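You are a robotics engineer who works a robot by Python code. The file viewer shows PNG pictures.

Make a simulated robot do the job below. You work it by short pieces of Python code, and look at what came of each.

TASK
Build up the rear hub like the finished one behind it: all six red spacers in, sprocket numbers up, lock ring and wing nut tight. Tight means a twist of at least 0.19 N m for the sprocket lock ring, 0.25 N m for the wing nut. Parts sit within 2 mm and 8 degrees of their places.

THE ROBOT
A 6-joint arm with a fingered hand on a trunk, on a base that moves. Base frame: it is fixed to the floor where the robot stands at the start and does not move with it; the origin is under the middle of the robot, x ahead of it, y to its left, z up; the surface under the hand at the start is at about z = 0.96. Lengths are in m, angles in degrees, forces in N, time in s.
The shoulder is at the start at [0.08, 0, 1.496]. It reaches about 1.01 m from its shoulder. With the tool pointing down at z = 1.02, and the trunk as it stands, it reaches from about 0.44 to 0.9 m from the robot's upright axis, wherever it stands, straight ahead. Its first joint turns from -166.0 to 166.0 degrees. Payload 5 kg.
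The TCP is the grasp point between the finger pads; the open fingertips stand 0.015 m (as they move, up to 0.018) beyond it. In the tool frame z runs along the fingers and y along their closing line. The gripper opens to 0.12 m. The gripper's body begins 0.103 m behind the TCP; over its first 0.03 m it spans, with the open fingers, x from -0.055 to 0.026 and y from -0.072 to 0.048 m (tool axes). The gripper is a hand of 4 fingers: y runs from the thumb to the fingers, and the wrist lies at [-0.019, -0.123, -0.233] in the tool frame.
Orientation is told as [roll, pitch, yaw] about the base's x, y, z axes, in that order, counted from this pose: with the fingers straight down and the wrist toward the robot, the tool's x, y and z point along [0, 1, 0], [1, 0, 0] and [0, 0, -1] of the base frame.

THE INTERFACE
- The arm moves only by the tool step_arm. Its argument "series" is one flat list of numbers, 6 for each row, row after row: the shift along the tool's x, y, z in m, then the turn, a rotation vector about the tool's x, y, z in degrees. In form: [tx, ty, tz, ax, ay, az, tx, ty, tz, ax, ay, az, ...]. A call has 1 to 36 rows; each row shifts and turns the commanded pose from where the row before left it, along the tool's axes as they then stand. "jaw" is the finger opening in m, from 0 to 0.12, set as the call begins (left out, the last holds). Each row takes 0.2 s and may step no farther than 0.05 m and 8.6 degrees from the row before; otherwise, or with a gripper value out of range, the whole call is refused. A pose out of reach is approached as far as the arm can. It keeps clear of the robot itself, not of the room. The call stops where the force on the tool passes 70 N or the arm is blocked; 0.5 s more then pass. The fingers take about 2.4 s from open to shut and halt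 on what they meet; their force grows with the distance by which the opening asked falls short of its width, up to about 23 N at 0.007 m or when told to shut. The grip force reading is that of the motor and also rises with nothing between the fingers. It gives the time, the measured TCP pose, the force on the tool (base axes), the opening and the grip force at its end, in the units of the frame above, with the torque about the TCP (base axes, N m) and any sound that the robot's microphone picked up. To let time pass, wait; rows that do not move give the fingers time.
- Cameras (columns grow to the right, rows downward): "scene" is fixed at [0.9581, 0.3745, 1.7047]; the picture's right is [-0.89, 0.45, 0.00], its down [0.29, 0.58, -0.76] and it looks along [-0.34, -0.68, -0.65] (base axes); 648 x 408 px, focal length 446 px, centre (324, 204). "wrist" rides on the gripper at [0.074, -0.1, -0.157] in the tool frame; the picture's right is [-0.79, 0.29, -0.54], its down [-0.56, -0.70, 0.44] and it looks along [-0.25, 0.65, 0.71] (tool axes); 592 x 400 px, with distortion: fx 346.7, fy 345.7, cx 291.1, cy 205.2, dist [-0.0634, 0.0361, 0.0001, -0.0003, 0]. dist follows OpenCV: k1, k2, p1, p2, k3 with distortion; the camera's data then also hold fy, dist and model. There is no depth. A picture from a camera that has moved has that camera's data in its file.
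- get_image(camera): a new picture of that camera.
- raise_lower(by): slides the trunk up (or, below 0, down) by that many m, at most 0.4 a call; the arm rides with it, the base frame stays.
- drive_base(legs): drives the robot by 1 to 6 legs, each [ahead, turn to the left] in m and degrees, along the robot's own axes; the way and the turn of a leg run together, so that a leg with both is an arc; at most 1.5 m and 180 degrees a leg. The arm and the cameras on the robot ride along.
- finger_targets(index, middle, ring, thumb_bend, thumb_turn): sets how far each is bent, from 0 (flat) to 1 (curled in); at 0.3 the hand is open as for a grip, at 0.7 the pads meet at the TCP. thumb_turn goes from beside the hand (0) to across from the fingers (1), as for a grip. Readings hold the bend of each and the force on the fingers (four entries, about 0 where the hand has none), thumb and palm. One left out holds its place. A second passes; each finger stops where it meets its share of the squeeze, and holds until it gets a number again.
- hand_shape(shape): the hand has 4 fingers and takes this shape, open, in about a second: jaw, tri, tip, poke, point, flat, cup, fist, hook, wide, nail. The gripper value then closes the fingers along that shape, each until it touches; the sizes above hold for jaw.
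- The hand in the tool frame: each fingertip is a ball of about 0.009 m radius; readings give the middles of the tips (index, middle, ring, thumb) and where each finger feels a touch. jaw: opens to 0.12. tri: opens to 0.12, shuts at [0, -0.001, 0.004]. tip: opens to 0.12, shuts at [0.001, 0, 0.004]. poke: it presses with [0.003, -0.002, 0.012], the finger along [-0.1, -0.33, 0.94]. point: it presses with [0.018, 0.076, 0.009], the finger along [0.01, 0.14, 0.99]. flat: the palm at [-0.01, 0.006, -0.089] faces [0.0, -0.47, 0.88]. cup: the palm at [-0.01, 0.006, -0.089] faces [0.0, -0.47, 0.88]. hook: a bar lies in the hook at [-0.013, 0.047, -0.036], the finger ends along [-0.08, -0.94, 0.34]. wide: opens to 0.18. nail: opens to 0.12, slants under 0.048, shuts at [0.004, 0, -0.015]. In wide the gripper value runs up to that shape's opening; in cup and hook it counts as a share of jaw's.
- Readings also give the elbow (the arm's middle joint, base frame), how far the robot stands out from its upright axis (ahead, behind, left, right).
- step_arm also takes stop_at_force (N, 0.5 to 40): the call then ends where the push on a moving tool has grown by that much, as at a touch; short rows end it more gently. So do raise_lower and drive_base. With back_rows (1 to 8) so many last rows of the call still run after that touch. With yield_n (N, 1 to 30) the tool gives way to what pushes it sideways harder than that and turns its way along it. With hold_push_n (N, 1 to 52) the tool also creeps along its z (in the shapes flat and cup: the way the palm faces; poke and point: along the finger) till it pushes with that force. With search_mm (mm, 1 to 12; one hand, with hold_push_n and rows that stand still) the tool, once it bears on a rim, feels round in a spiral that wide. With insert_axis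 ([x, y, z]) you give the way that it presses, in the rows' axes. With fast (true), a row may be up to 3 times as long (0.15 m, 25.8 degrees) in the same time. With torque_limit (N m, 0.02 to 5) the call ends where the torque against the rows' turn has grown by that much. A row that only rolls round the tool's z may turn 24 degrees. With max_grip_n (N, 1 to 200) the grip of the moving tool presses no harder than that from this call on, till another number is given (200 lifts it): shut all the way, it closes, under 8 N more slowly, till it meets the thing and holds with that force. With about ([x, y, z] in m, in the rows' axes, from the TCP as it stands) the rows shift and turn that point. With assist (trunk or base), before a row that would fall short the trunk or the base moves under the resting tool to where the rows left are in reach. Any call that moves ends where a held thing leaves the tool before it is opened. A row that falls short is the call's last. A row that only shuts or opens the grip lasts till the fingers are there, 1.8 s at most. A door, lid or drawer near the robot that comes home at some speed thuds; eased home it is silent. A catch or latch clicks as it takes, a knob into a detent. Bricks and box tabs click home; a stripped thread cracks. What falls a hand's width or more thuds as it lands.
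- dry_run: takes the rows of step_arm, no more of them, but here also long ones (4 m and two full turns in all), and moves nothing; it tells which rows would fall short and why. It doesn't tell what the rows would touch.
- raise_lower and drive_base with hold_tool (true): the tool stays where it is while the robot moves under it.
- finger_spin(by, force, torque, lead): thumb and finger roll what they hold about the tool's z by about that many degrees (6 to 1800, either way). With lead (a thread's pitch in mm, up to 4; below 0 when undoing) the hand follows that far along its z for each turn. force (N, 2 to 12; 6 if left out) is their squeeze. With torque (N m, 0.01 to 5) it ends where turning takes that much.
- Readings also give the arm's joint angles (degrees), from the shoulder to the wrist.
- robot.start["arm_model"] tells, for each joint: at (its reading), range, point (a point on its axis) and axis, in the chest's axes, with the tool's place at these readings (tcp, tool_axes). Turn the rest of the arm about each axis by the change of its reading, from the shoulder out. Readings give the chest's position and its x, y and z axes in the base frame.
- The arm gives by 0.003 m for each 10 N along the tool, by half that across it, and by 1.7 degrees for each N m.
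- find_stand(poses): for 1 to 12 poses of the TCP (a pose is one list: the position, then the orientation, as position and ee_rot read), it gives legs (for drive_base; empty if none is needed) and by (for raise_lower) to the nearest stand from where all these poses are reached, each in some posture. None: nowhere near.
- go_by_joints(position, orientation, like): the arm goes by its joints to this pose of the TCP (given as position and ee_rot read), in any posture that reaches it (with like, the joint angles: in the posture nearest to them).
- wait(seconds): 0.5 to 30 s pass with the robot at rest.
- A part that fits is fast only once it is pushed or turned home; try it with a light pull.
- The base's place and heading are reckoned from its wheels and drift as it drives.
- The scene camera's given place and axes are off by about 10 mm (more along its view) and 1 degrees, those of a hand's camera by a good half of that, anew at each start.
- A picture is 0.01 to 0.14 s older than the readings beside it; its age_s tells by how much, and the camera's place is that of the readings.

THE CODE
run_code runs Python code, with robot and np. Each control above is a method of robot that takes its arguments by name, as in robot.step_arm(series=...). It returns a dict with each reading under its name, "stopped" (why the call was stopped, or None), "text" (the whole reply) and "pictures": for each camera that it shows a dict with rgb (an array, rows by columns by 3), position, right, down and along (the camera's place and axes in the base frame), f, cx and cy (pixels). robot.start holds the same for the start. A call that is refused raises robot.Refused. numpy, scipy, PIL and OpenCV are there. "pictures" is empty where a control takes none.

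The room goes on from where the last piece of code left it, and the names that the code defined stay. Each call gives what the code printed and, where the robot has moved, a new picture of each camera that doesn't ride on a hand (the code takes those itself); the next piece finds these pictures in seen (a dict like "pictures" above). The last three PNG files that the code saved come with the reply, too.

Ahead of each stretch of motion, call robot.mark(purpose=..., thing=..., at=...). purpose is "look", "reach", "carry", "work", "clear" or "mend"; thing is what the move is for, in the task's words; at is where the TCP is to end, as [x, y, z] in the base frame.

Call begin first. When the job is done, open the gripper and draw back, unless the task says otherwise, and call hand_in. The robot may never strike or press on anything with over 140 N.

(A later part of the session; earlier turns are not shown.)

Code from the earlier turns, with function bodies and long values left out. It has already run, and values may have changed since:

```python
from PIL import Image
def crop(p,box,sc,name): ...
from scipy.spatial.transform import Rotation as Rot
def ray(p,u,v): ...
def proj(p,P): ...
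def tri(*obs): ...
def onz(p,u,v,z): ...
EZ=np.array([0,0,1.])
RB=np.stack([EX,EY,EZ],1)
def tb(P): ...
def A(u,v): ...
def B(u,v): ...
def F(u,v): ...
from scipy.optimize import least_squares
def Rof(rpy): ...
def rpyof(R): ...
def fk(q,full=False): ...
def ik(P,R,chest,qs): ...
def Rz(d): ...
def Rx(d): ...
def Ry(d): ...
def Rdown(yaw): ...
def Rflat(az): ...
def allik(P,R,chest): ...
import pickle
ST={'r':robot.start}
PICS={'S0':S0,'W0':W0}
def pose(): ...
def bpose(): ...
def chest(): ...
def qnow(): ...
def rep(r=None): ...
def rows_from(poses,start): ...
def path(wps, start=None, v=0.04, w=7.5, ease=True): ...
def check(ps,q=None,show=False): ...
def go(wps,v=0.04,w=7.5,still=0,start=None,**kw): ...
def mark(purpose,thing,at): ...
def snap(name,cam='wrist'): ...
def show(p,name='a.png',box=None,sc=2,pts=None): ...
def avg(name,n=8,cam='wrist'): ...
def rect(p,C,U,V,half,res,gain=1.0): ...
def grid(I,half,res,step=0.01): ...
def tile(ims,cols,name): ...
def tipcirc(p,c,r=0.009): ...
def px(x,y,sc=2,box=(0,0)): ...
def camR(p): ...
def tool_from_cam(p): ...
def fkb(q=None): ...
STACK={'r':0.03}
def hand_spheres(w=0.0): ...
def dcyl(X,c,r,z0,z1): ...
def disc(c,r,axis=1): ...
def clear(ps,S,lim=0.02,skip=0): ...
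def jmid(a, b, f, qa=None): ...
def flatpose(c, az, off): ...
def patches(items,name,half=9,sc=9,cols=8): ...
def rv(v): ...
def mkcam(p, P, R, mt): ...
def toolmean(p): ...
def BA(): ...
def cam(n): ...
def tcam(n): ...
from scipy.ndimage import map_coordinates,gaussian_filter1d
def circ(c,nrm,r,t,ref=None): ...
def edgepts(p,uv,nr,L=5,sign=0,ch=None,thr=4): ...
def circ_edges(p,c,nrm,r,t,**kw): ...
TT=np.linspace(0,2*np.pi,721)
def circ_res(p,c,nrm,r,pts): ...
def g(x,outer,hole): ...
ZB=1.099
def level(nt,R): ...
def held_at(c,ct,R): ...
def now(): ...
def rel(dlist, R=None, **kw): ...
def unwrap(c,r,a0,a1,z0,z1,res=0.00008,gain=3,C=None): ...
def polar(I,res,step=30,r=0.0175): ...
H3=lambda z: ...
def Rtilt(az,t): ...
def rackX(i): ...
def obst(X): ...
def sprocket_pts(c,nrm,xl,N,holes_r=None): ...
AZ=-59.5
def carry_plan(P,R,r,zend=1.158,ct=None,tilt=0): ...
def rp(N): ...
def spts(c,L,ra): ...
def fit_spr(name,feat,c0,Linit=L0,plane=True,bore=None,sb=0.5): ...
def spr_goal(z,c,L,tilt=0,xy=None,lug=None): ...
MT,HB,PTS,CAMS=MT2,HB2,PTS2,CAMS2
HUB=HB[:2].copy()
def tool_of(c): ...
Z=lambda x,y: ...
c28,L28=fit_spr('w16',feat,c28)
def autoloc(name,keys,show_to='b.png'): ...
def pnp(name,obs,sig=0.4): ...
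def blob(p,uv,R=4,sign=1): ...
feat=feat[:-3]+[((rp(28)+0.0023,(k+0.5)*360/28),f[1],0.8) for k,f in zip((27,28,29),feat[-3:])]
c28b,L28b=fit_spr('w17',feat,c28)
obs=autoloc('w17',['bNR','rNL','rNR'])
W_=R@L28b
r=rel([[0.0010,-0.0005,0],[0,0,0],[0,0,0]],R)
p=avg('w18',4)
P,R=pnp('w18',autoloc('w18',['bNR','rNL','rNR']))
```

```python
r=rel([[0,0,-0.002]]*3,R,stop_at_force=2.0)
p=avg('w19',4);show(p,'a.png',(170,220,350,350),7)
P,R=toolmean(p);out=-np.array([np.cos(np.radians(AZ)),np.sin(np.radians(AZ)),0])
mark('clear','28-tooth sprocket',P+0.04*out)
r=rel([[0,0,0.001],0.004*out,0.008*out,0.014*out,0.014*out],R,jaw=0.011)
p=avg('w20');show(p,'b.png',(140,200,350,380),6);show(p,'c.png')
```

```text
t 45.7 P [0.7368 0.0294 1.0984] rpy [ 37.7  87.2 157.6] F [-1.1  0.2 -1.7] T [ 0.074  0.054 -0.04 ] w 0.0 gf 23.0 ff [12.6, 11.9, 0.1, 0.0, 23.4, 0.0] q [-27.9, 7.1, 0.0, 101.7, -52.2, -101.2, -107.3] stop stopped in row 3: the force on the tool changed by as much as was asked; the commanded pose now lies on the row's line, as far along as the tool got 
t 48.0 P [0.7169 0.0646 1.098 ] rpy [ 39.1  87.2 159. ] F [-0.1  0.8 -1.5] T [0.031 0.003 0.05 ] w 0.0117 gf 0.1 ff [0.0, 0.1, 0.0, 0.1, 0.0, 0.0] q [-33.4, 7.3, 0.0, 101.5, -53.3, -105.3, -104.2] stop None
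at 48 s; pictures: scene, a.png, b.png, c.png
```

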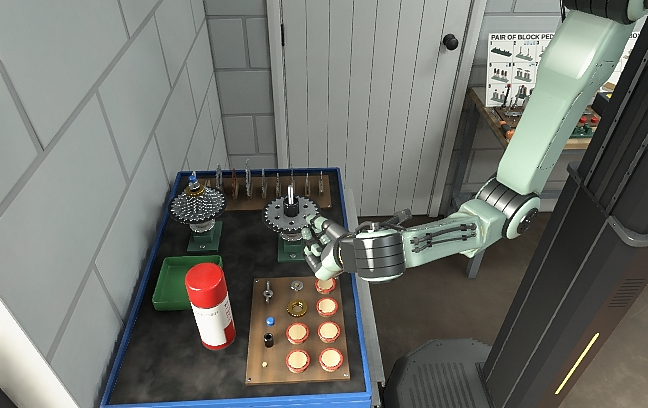

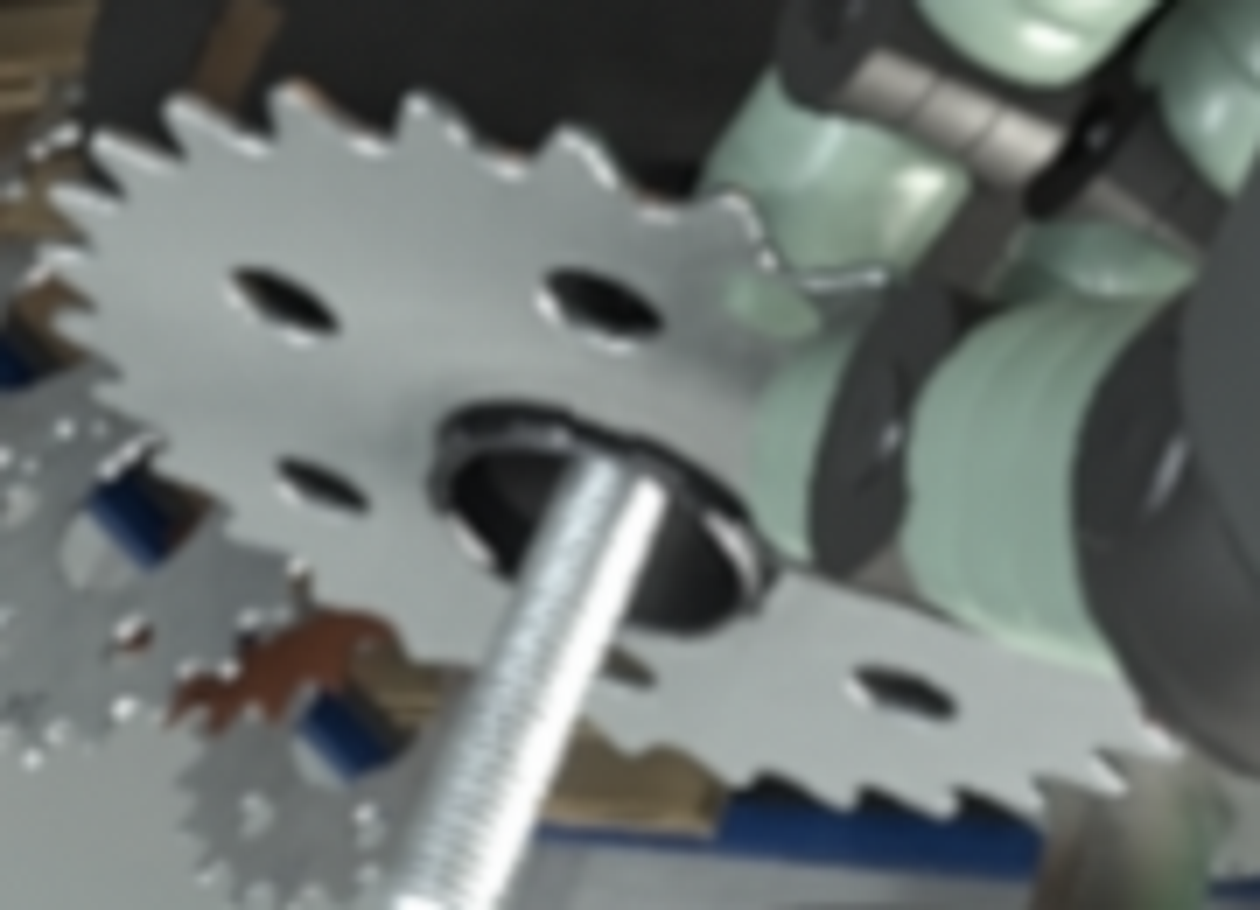

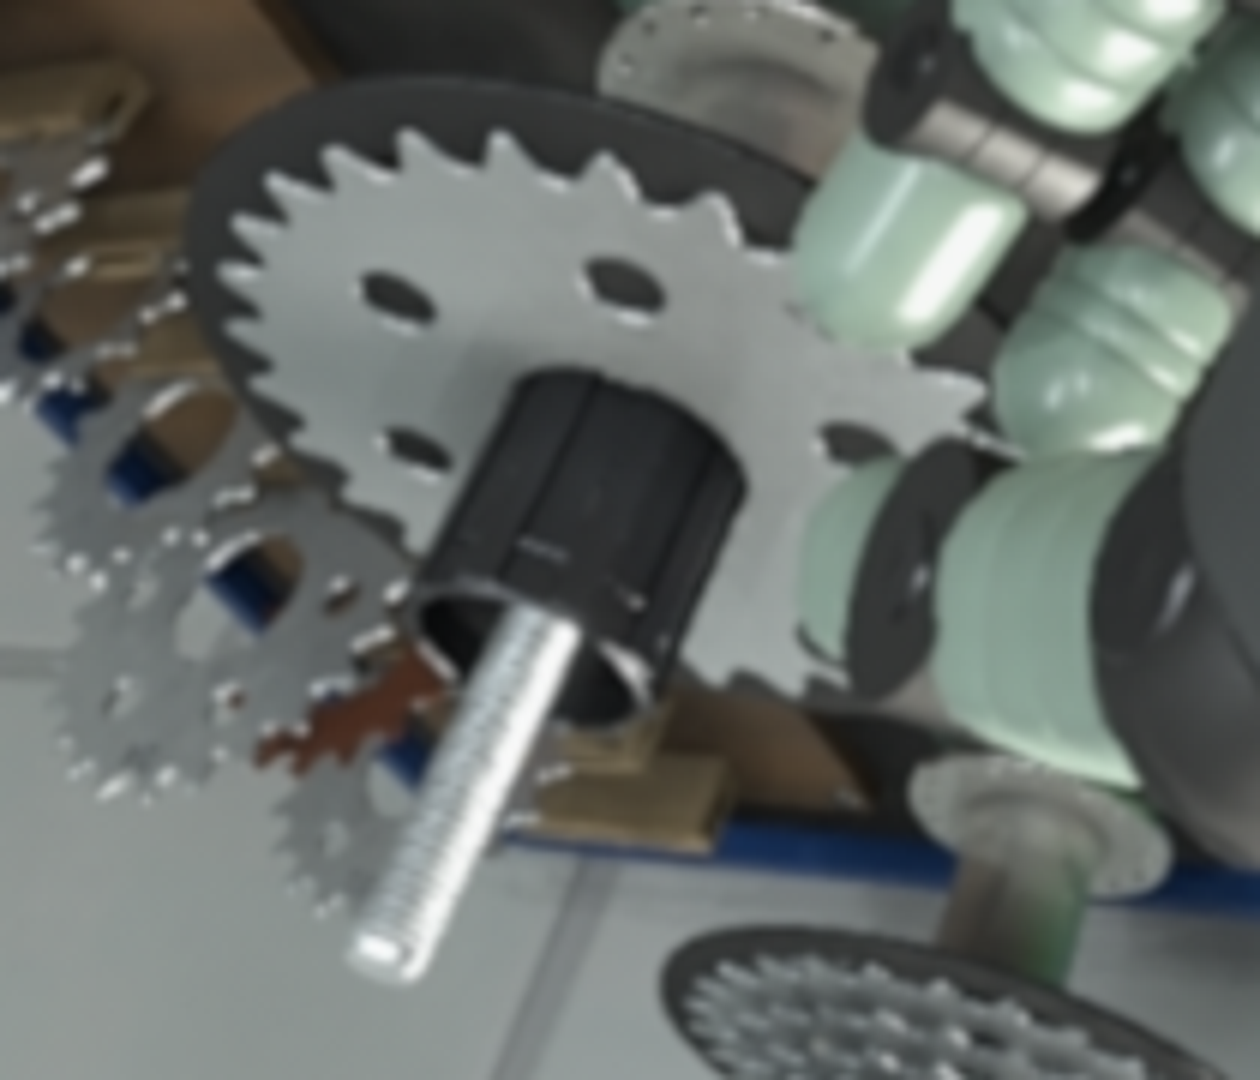

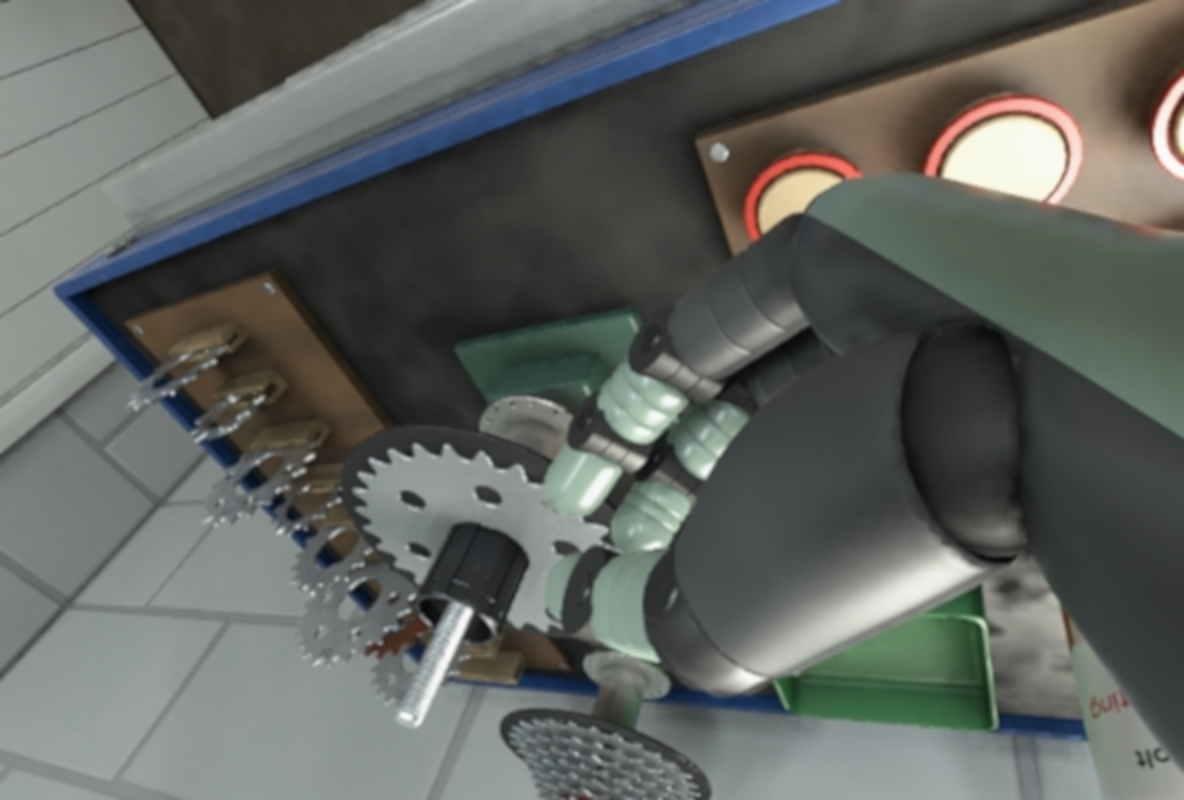

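```python
STACK['discs']=[(0.059,1.066)]
pickle.dump(PICS,open('pics.pkl','wb'))
P,R=pnp('w20',autoloc('w20',['bNR','rNL','rNR']))
SP={1:(0.6925,0.121),2:(0.692,0.179),3:(0.6915,0.237),4:(0.691,0.295),5:(0.75,0.237),6:(0.7495,0.295)}
def side(v,xy,z,half,res,gain=1.0):
    c=cam(v);d=np.r_[np.array(xy)-c['position'][:2],0];d/=np.linalg.norm(d);return grid(rect(c,[*xy,z],np.cross(d,EZ),EZ,half,res,gain),half,res)
tile([side('W0',SP[1],0.98,0.035,0.00014),side('w1',SP[1],0.98,0.035,0.00014),side('w2',SP[1],0.98,0.035,0.00014),side('w10',SP[3],0.98,0.035,0.00014),side('w12',SP[3],0.98,0.035,0.00014),side('S1',SP[3],0.98,0.035,0.00014)],3,'a.png')
tile([grid(rect(cam(v),[0.745,0.2,0.983],[0,-1,0],[1,0,0],0.125,0.0005,1.0),0.125,0.0005,0.02) for v in ('w1','w2','w10','w15','w20','S1')],3,'b.png')
```

```text
pnp ['bNR', 'rNL', 'rNR'] [ 0.5  0.3 -0.1  0.4 -0.4  0.3] [ 0.1  0.   0.4  0.2 -0.  -0. ]
at 48 s; pictures: a.png, b.png
```

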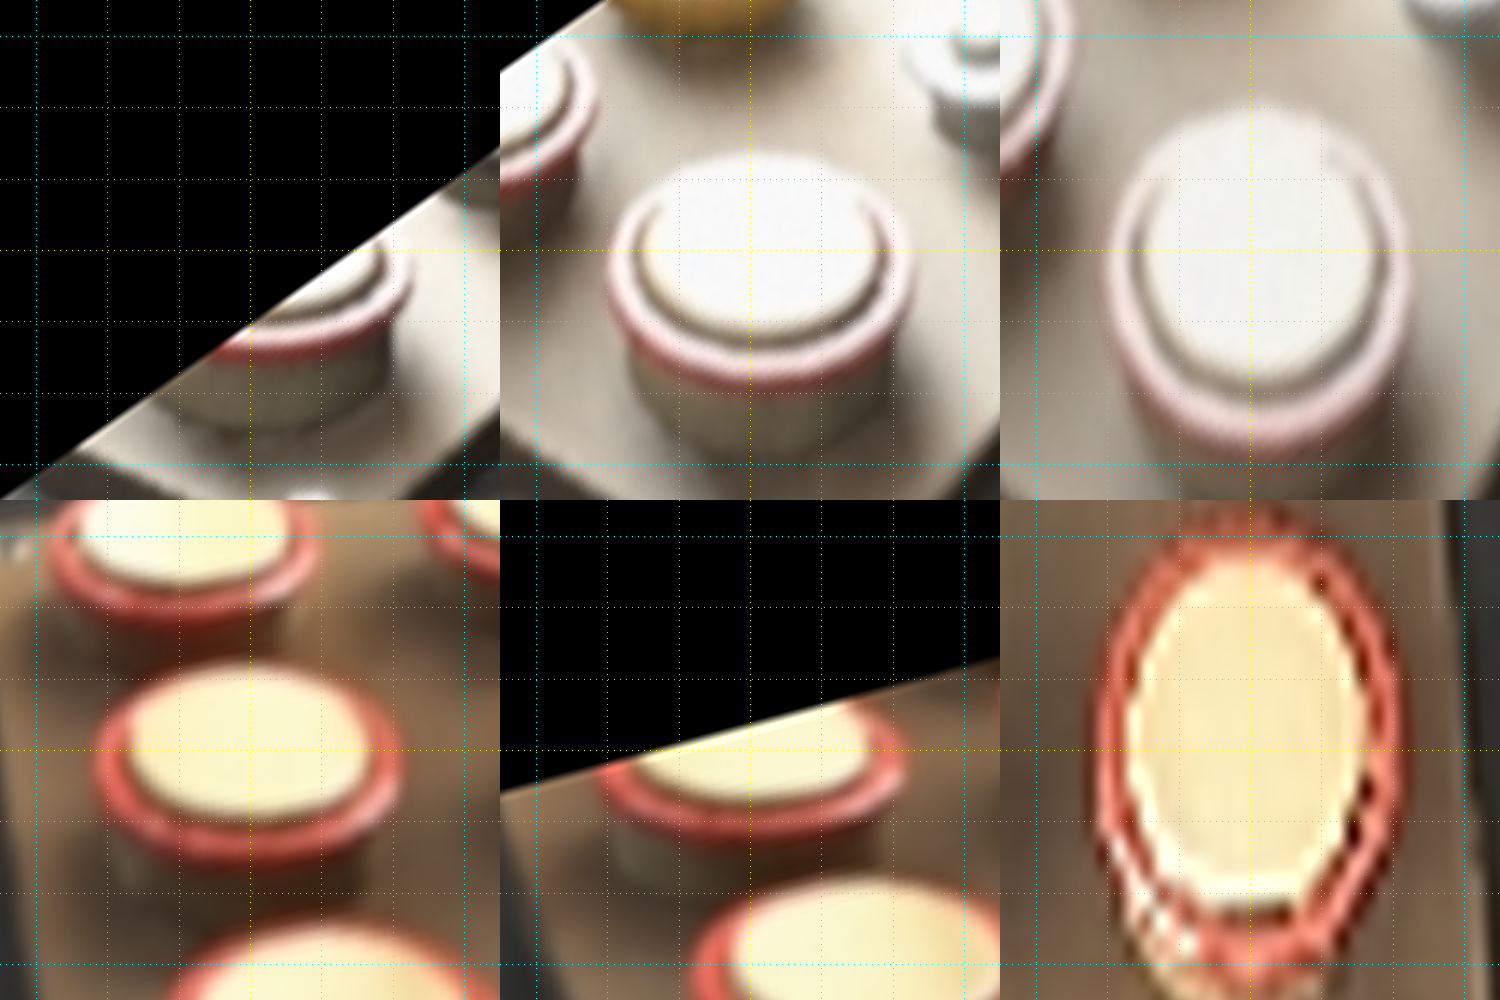

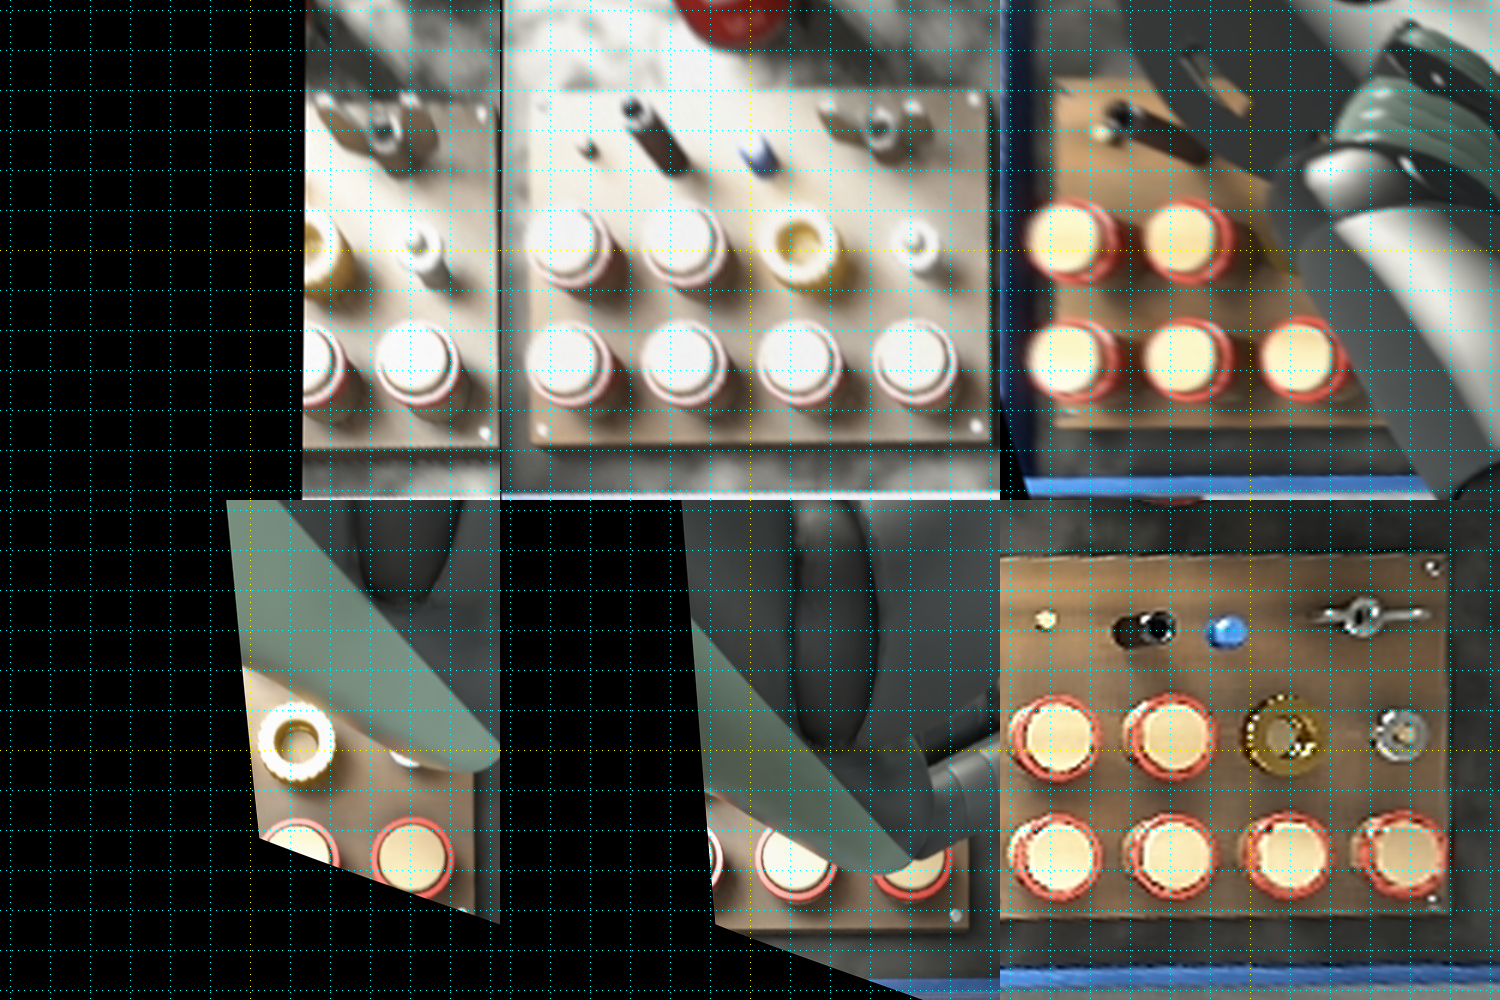

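```python
d=robot.dry_run(series=[0,0,0,0,0,0]);print(d)
try:
    d=robot.dry_run(series=[0,0,1.5,0,0,0]);print(d['text'])
except Exception as e: print(e)
# fit the spacers' outer edges in the views that show them
def fit_ring(views,xy,z=0.9785,r=0.021):
    E={}
    x=np.r_[xy,z,r]
    for it in range(2):
        for v in views:
            c=cam(v);E[v]=circ_edges(c,x[:3],EZ,x[3],TT[:-1:10],L=4,sign=-1,ch=[1,-0.8,-0.2],thr=12)
            E[v]=E[v][(E[v][:,0]>3)&(E[v][:,1]>3)&(E[v][:,0]<c['rgb'].shape[1]-3)&(E[v][:,1]<c['rgb'].shape[0]-3)]
        f=lambda x:np.r_[np.concatenate([circ_res(cam(v),x[:3],EZ,x[3],E[v]) for v in views if len(E[v])]),(x[2]-z)/0.001]
        s=least_squares(f,x,x_scale=0.001,loss='cauchy',f_scale=0.5);x=s.x
    print(x,{v:len(E[v]) for v in views},np.median(np.abs(s.fun)).round(2));return x
fit_ring(['w15','w16','w17','w20','w18'],(0.691,0.1195));fit_ring(['w15','w16','w17','w20','w10'],(0.691,0.177));fit_ring(['w10','w12','w20'],(0.691,0.235))
```

```text
{'stopped': None, 'text': 'every row is in reach\nfingertips at the last pose, as now bent (base frame): [[0.67, -0.235, 1.085], [0.695, -0.232, 1.084], [0.707, -0.155, 1.106], [0.684, -0.233, 1.113]]', 'every row is in reach': '', 'fingertips at the last pose, as now bent (base frame)': [[0.67, -0.235, 1.085], [0.695, -0.232, 1.084], [0.707, -0.155, 1.106], [0.684, -0.233, 1.113]], 'pictures': {}}
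would fall short: row 1 (row 1: the arm is stretched; short by 0.958 m and 0.0 degrees; no clear posture reaches the last pose from here; with assist the robot looks for a place from which the rows are in reach)
fingertips at the last pose, as now bent (base frame): [[0.829, -1.725, 1.025], [0.854, -1.722, 1.024], [0.867, -1.645, 1.047], [0.843, -1.724, 1.054]]
[0.6917 0.1192 0.981  0.0212] {'w15': 53, 'w16': 72, 'w17': 56, 'w20': 35, 'w18': 58} 0.3
[0.6913 0.1769 0.9811 0.0215] {'w15': 20, 'w16': 22, 'w17': 25, 'w20': 33, 'w10': 71} 0.42
[0.691  0.2354 0.9796 0.0219] {'w10': 57, 'w12': 39, 'w20': 10} 0.36
at 48 s; pictures: scene
```

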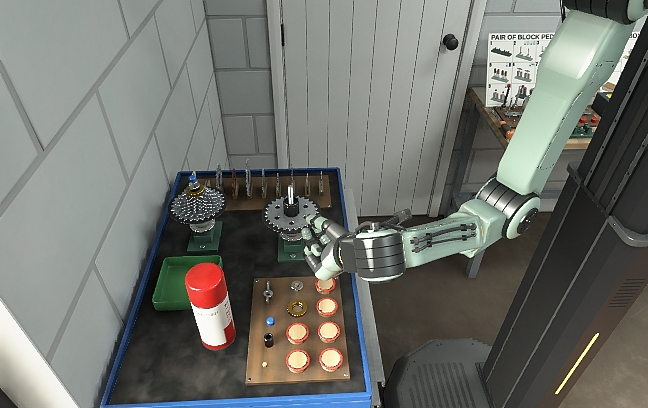

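```python
import time
KEY='fingertips at the last pose, as now bent (base frame)'
def aim(n=8,verbose=False):
    rng=np.random.default_rng(1);tips=np.array(ST['r']['fingertips']);D=[]
    for k in range(n):
        t=rng.normal(size=3);t*=0.6/np.linalg.norm(t)
        if k%2: t=-D[-1][0]+rng.normal(size=3)*0.003
        D.append((t,np.array(robot.dry_run(series=[float(a) for a in t]+[0.,0.,0.])[KEY])@RB))
    P0,R0_=bpose()
    f=lambda d:np.concatenate([(P0+d[:3]+(t+tips)@(rv(d[3:])@R0_).T-X).ravel() for t,X in D])
    s=least_squares(f,np.zeros(6),x_scale=0.001)
    if verbose: print('aim-reading',(s.x*1000).round(2),'rms',np.std(s.fun)*1000)
    return P0+s.x[:3],rv(s.x[3:])@R0_
t0=time.time();Pa,Ra=aim(verbose=True);print(time.time()-t0,Pa,'pnp',P,np.degrees(Rot.from_matrix(Ra@R.T).as_rotvec()))
```

```text
aim-reading [ 0.16 -1.14  0.24  1.09  2.05 -1.17] rms 0.4179627456616505
1.8490207195281982 [0.7171 0.0635 1.0982] pnp [0.7171 0.065  1.0978] [ 0.0765  0.1722 -0.2286]
at 48 s; pictures: scene
```

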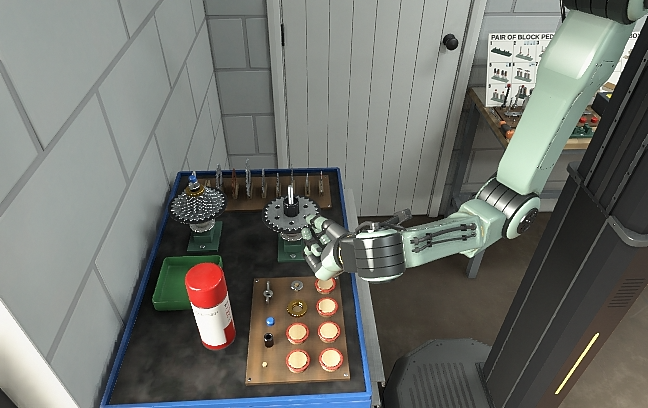

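```python
SP={1:(0.6917,0.1192),2:(0.6913,0.177),3:(0.6908,0.235),4:(0.6903,0.293),5:(0.749,0.2355),6:(0.7485,0.2935)}
A0=aim()
end=(np.array([SP[1][0]-0.001,SP[1][1],1.008]),Rdown(0))
Rm=jmid(A0,end,[0.3,0.75])
wps=[([0.70,0.095,1.095],Rm[0]),([0.69,0.118,1.06],Rm[1]),end]
ps=path(wps,A0,v=0.035,w=8);check(ps);clear(ps,hand_spheres(0.05),0.03)
mark('reach','red spacer',[*SP[1],0.983])
r=go(wps,v=0.035,w=8,start=A0,jaw=0.05,still=1);print(r['fingertips'])
p=avg('w21');print(toolmean(p)[0]-end[0])
c=cam('w21');show(c,'a.png',pts=circ([*SP[1],0.9805],EZ,0.021,TT[::10]))
```

```text
rows 19 margin [131.  57.  24. 112.   8.  72.] err 0.0 maxstep [2. 2. 2. 3. 5. 7.] end [-11.  -9. 121.  -7. -76.  11.]
clear {'table': (0.0265, 18), 'hub': (0.0164, 0), 'board': (0.0045, 18)}
rows 19 margin [131.  57.  24. 112.   8.  72.] err 0.0 maxstep [2. 2. 2. 3. 5. 7.] end [-11.  -9. 121.  -7. -76.  11.]
t 52.4 P [0.6905 0.1206 1.0056] rpy [0.3 0.  0. ] F [ 0.5  0.6 -0.2] T [ 0.012 -0.027  0.02 ] w 0.0465 gf 0.0 ff [0.0, 0.0, 0.0, 0.1, 0.0, 0.1] q [-11.1, -9.1, 0.0, 121.1, -6.7, -75.6, 10.8] stop None 
[[0.0122, 0.0336, 0.0049], [-0.0105, 0.0348, 0.0043], [-0.0325, -0.008, -0.0666], [-0.0004, -0.0347, 0.0037]]
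[ 0.0005  0.001  -0.0024]
at 52 s; pictures: scene, a.png
```

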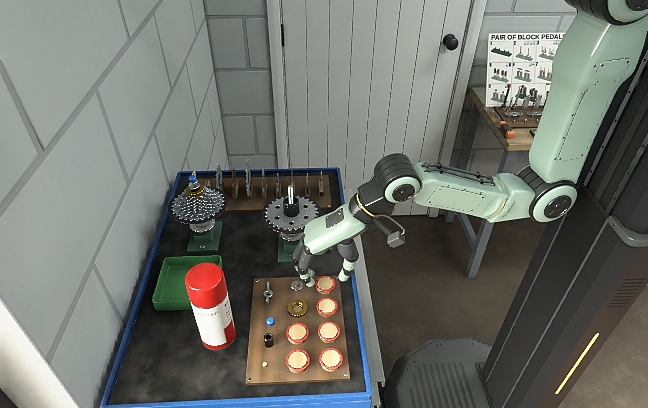

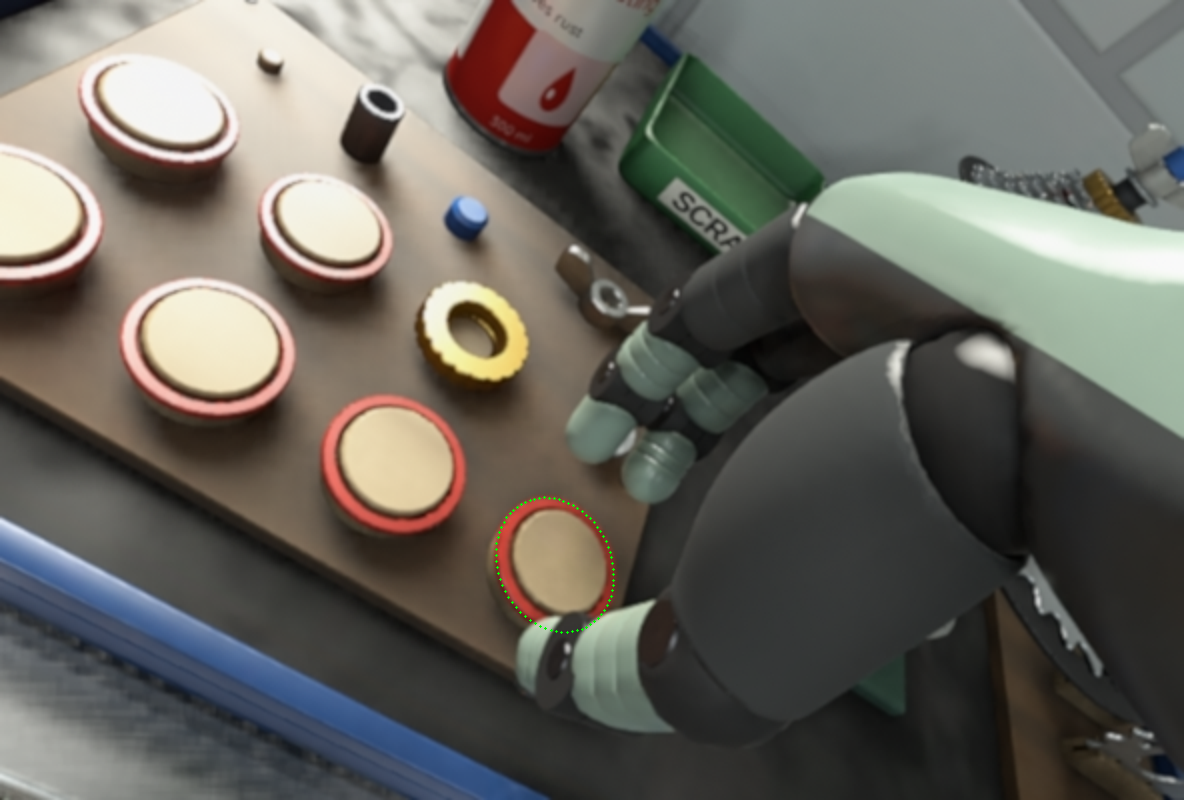

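```python
for k,vs in ((1,['w15','w16','w17','w20']),(2,['w15','w16','w20','w10']),(3,['w10','w12','w20']),(4,['w10']),(5,['w10']),(6,['w10'])):
    x=fit_ring(vs+['w21'],SP[k],0.9805)
A0=aim();tg=(np.array([SP[1][0]-0.001,SP[1][1],0.9835]),Rdown(0))
r=go([tg],v=0.009,start=A0,still=1)
p=avg('w22',4);print(toolmean(p)[0]-tg[0])
show(cam('w22'),'a.png',(220,180,360,380),6,pts=circ([*SP[1],0.9805],EZ,0.021,TT[::10]))
```

```text
[0.6918 0.1191 0.9807 0.0212] {'w15': 53, 'w16': 72, 'w17': 56, 'w20': 35, 'w21': 62} 0.29
[0.6912 0.1766 0.981  0.0213] {'w15': 20, 'w16': 23, 'w20': 33, 'w10': 71, 'w21': 72} 0.3
[0.6909 0.2342 0.9801 0.0214] {'w10': 57, 'w12': 39, 'w20': 11, 'w21': 42} 0.39
[0.6914 0.2978 0.9771 0.0226] {'w10': 52, 'w21': 10} 0.45
[0.7503 0.2342 0.9801 0.0218] {'w10': 56, 'w21': 21} 0.26
[0.7495 0.2907 0.9812 0.0222] {'w10': 55, 'w21': 14} 0.53
rows 4 margin [153.  56.  26. 157.  40. 161.] err 0.0 maxstep [0. 0. 1. 0. 1. 0.] end [-11. -10. 118.  -7. -72.  11.]
t 53.5 P [0.6918 0.1208 0.9832] rpy [ 0.2  0.  -0. ] F [-0.1 -0.8 -0.3] T [-0.029 -0.034 -0.03 ] w 0.0466 gf 0.0 ff [0.3, 0.3, 0.1, 0.1, 0.1, 0.1] q [-11.3, -9.7, 0.0, 117.6, -7.0, -71.5, 11.4] stop None 
[ 0.0009  0.0016 -0.0003]
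at 54 s; pictures: scene, a.png
```

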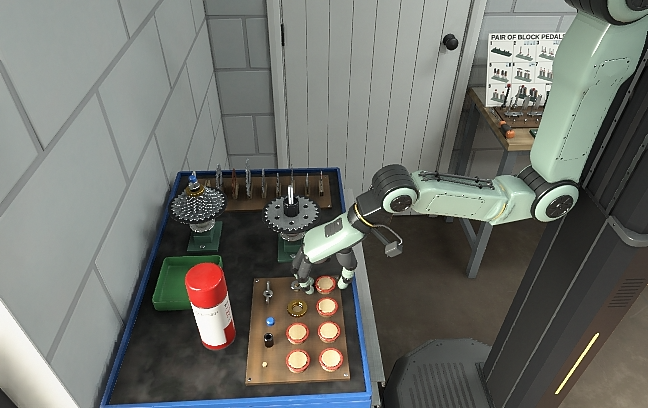

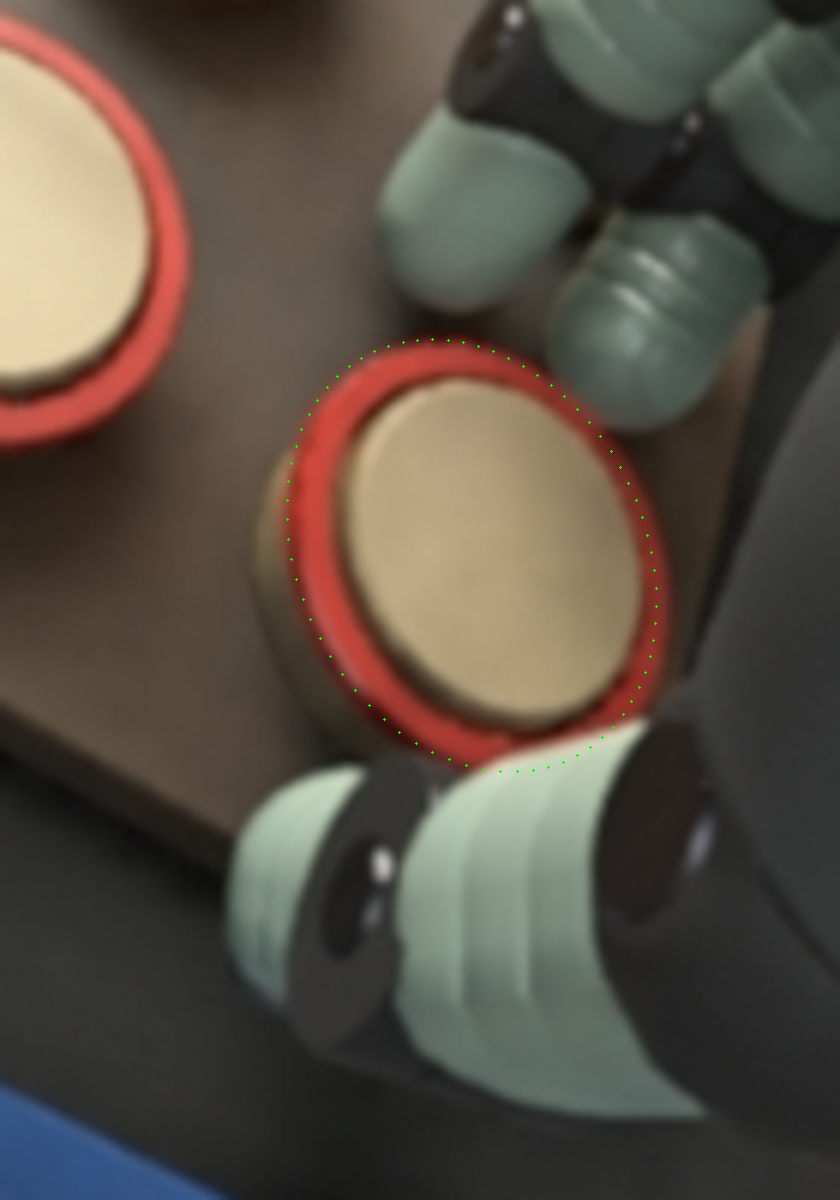

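```python
r=rel([[-0.0005,-0.0024,0.0003],[0,0,0],[0,0,0],[0,0,0]],jaw=0.0,max_grip_n=10);print(r['fingertips'],r.get('touch'))
p=avg('w23',4);show(p,'a.png',(220,180,360,380),6)
```

```text
t 54.8 P [0.6905 0.1173 0.9826] rpy [0.2 0.  0.1] F [ 0.4 -0.1  0.9] T [-0.006 -0.036 -0.01 ] w 0.0363 gf 7.8 ff [4.2, 2.9, 0.0, 0.1, 6.5, 0.0] q [-10.7, -9.9, 0.0, 117.8, -6.6, -71.4, 10.9] stop None 
[[0.0111, 0.027, 0.0039], [-0.0115, 0.0279, 0.005], [-0.0331, -0.008, -0.0711], [-0.0001, -0.0267, 0.003]] [[0.0108, 0.023, 0.0065], [-0.0082, 0.0222, 0.0056], None, [0.0005, -0.0186, 0.0029]]
at 55 s; pictures: scene, a.png
```

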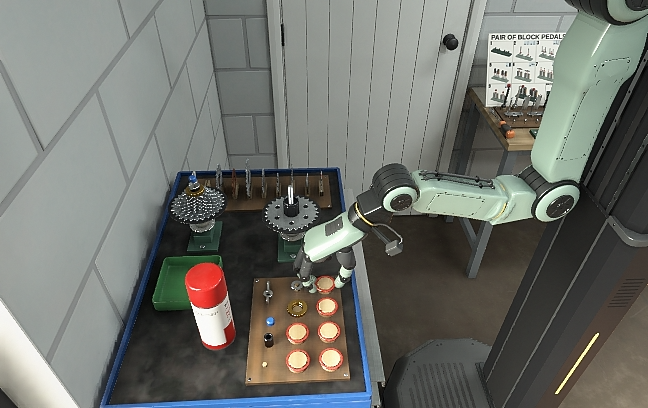

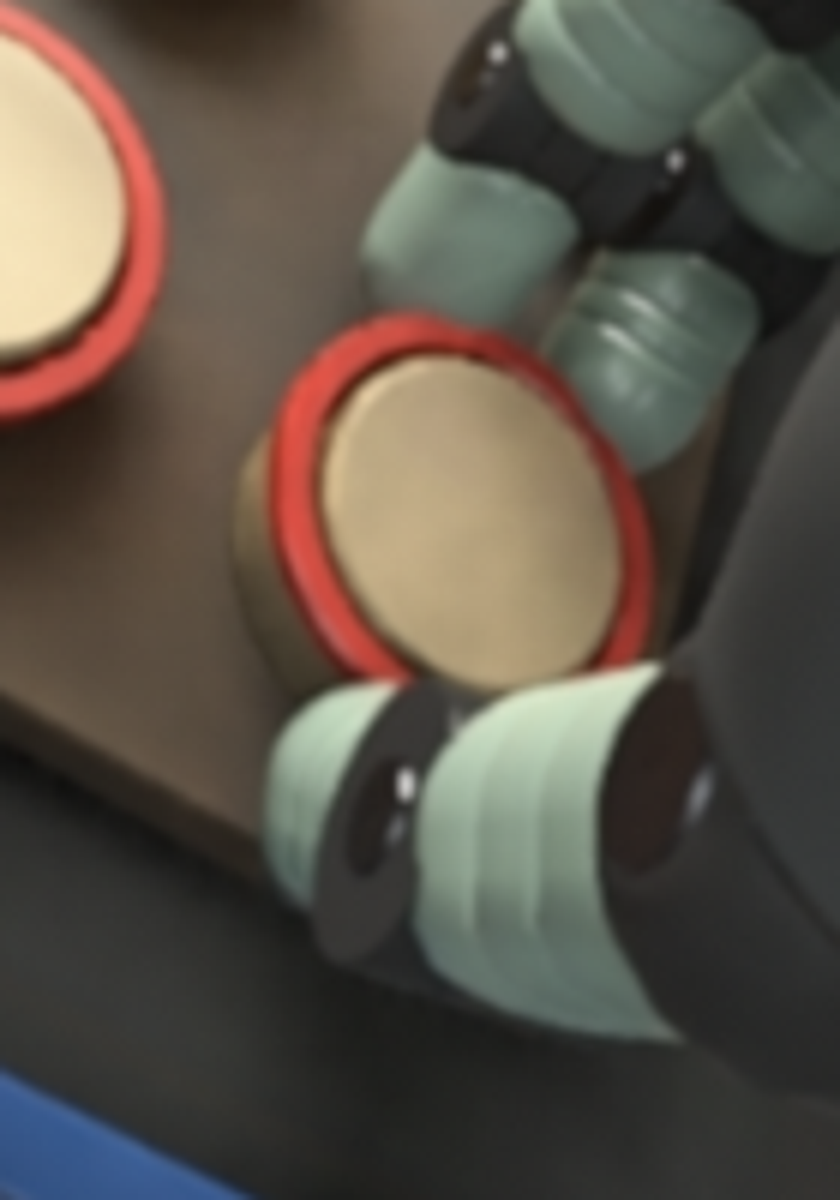

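```python
A0=aim()
end=(np.r_[HUB-[0.002,0],1.158],Rdown(0))
wps=[(A0[0]+[0,0,0.012],A0[1]),(A0[0]+[0.002,-0.002,0.06],A0[1]),([0.715,0.085,1.135],Rdown(0)),([0.748,0.02,1.163],Rdown(0)),end]
ps=[(A0[0]+[0,0,0.005],A0[1])];ps+=path(wps,ps[0],v=0.035);check(ps);clear(ps,hand_spheres(0.037),0.03,3)
mark('carry','red spacer',np.r_[HUB,1.079])
r=rep(robot.step_arm(series=rows_from(ps,A0)+[0.]*6));print(r['fingertips'],r.get('touch'))
p=avg('w24');show(p,'a.png',(210,180,370,380),6);print(toolmean(p)[0]-end[0])
S=avg('S8',4,cam='scene');show(S,'b.png',(240,130,370,260),7)
```

```text
rows 10 margin [153.  56.  14. 157.  12. 161.] err 0.0 maxstep [5. 4. 4. 3. 6. 3.] end [  11.   11.  127.    7. -101.   -8.]
clear {'hub': (0.0144, 8)}
t 57.2 P [ 0.7584 -0.016   1.1595] rpy [0.3 0.1 0.1] F [-0.6 -0.5  0. ] T [0.001 0.022 0.02 ] w 0.0371 gf 9.8 ff [5.4, 4.1, 0.0, 0.0, 8.9, 0.1] q [11.9, 11.5, 0.0, 126.6, 7.6, -101.7, -7.9] stop None 
[[0.0114, 0.0274, 0.0042], [-0.0121, 0.0268, 0.0038], [-0.0332, -0.0051, -0.0774], [0.0004, -0.0257, 0.0032]] [[0.009, 0.0221, 0.0042], [-0.0077, 0.0222, 0.0043], None, [0.0004, -0.0191, 0.0034]]
[ 0.0001 -0.0019  0.0012]
at 57 s; pictures: scene, a.png, b.png
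```

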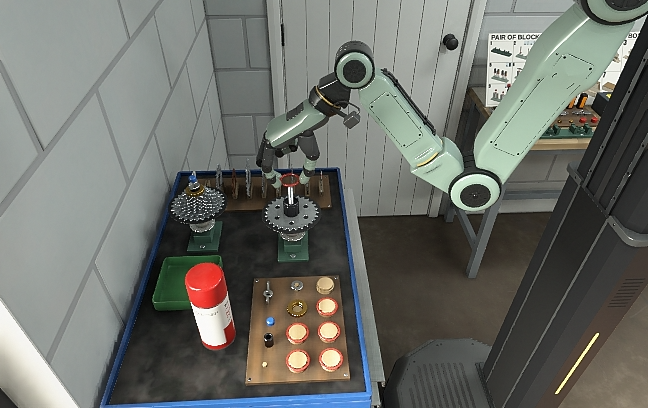

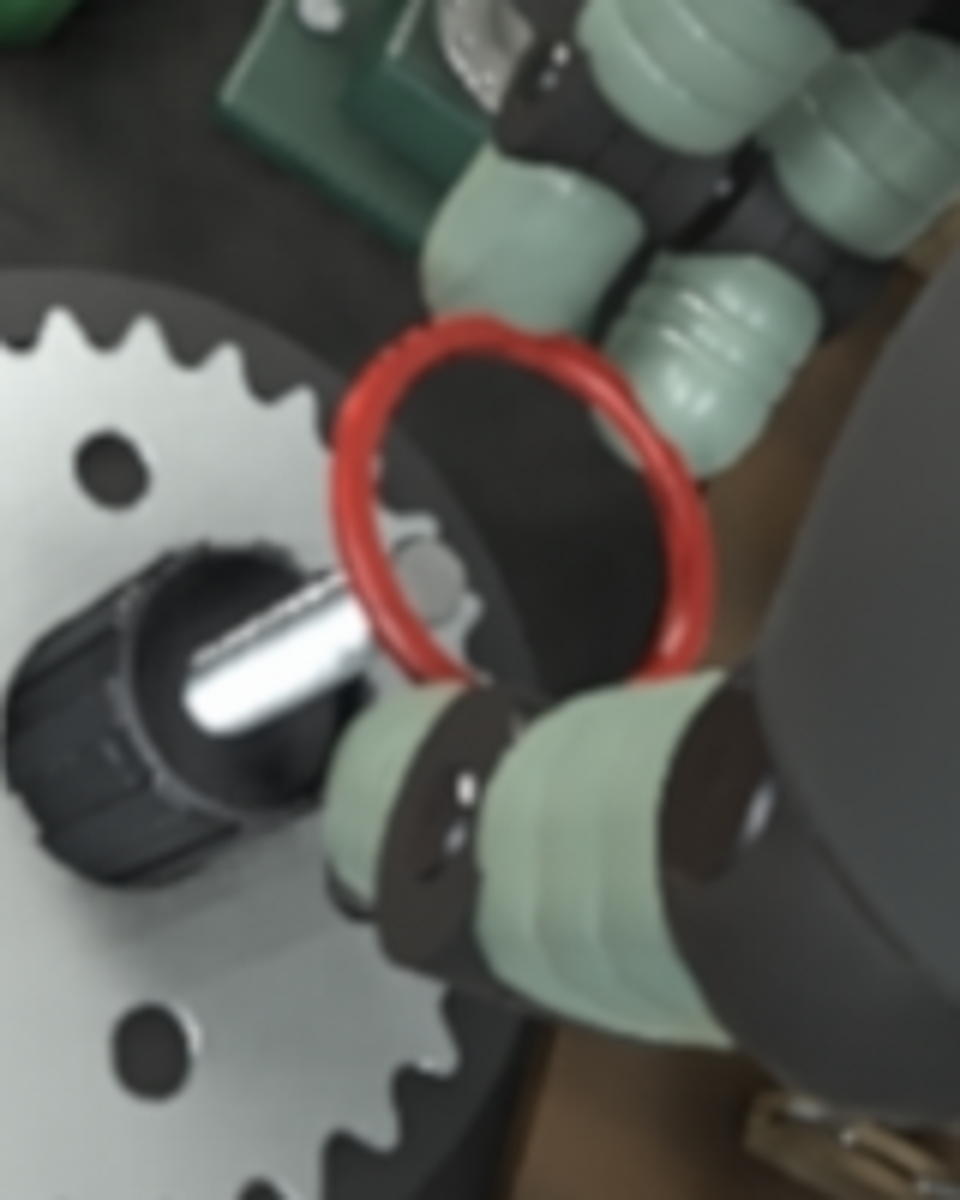

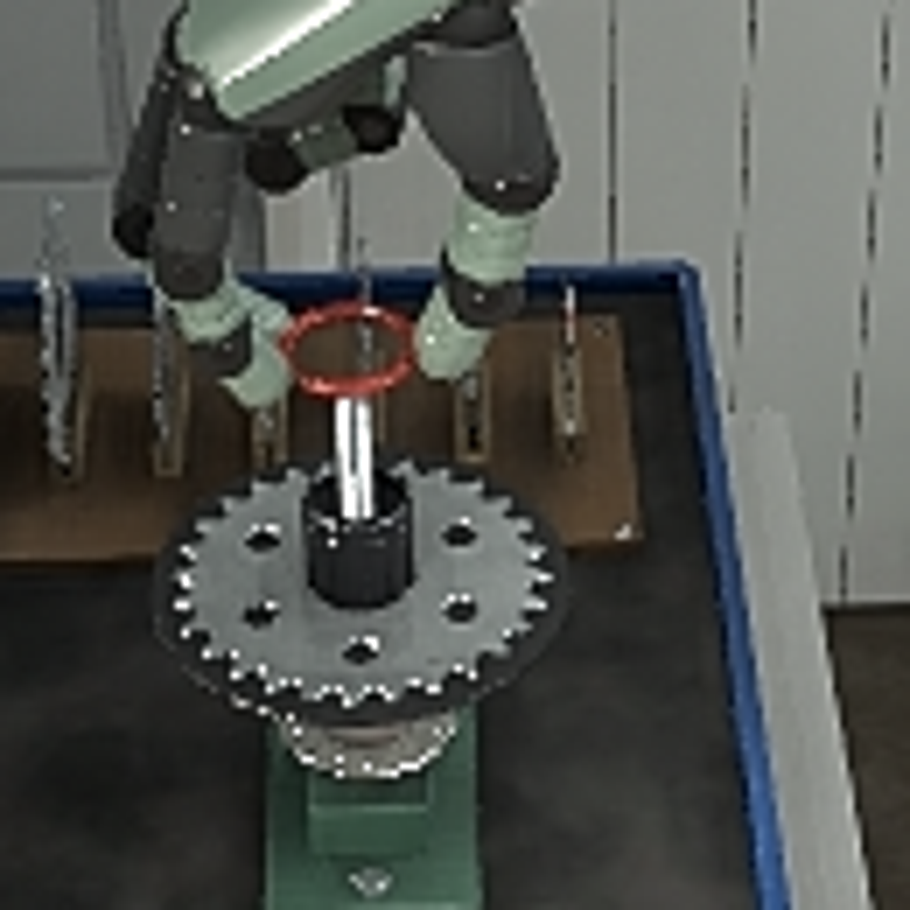

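```python
def red(p):
    I=p['rgb'].astype(float);return np.clip((I[...,0]-np.maximum(I[...,1],I[...,2]))-25,0,None)
def ring_mid(p,c,n,r,L=6):
    t=TT[:-1:8];uv=proj(p,circ(c,n,r,t));tg=proj(p,circ(c,n,r,t+0.01))-uv;nr=np.stack([tg[:,1],-tg[:,0]],1);nr/=np.linalg.norm(nr,axis=1)[:,None]
    G=red(p);s=np.arange(-L,L+.01,0.1);out=[];W=[]
    for a,m in zip(uv,nr):
        pr=map_coordinates(G,[a[1]+s*m[1],a[0]+s*m[0]],order=1)
        if pr.max()>25 and pr[0]<0.3*pr.max() and pr[-1]<0.3*pr.max():
            k=np.where(pr>0.3*pr.max())[0];out.append(a+m*(s[k[0]]+s[k[-1]])/2);W.append(s[k[-1]]-s[k[0]])
    out=np.array(out);W=np.array(W);return out[W>0.75*np.median(W)]
def fit_held_ring(name,touch):
    p=tcam(name);T=np.array([t for t in touch if t is not None]);x=np.array([0.0006,0.0024,T[:,2].mean(),0,0])
    for it in range(3):
        pts=ring_mid(p,x[:3],[x[3],x[4],1],0.0194,L=8 if it==0 else 6)
        f=lambda x:np.r_[circ_res(p,x[:3],[x[3],x[4],1],0.0194,pts)/0.7,((T-x[:3])@np.array([x[3],x[4],1]))/0.0006,(np.linalg.norm(T[:,:2]-x[:2],axis=1)-0.0214)/0.0005]
        s=least_squares(f,x,x_scale=[.001]*3+[.02]*2,loss='soft_l1');x=s.x
    print('ring',x[:3],'tilt',np.degrees(x[3:]).round(1),len(pts),np.std(s.fun[:-6]).round(2),s.fun[-6:].round(1));return x[:3],np.array([x[3],x[4],1])
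cs,ns=fit_held_ring('w24',r['touch'])
def ring_goal(z,cs,ns,R=None):
    R=level(ns,Rdown(0) if R is None else R);return np.r_[HUB,z]-R@cs,R
A0=aim()
r=go([ring_goal(1.14,cs,ns),ring_goal(1.107,cs,ns)],v=0.018,start=A0,still=1)
p=avg('w25');cs,ns=fit_held_ring('w25',r['touch']);P,R=toolmean(p);print(P+R@cs-np.r_[HUB,0])
show(cam('w25'),'a.png',(220,200,370,350),7,pts=np.r_[circ(P+R@cs,R@ns,0.0194,TT[::12]),circ([*HUB,1.1003],EZ,0.0172,TT[::8]),circ([*HUB,1.1386],EZ,0.005,TT[::20])]);show(p,'b.png')
```

```text
ring [-0.0001  0.0024  0.0036] tilt [-1.1 -1.8] 63 0.28 [-0.4  0.3  0.7  0.6 -0.3  0.2]
rows 4 margin [152.  72.  20. 155.  16. 163.] err 0.0 maxstep [0. 2. 1. 1. 4. 0.] end [ 12.   6. 123.   9. -91.  -9.]
t 58.5 P [ 0.7589 -0.0127  1.1113] rpy [ 1.  -1.8  0.1] F [-0.2 -0.8  0.3] T [-0.031 -0.003  0.01 ] w 0.0371 gf 10.2 ff [5.4, 4.1, 0.0, 0.1, 8.9, 0.0] q [12.2, 5.8, 0.0, 123.5, 8.4, -91.2, -8.9] stop None 
ring [-0.0002  0.0026  0.0035] tilt [-2.3 -1.1] 57 0.43 [ 0.2  1.2  0.6  0.4 -0.7  1.1]
[0.0009 0.0011 1.108 ]
at 58 s; pictures: scene, a.png, b.png
```

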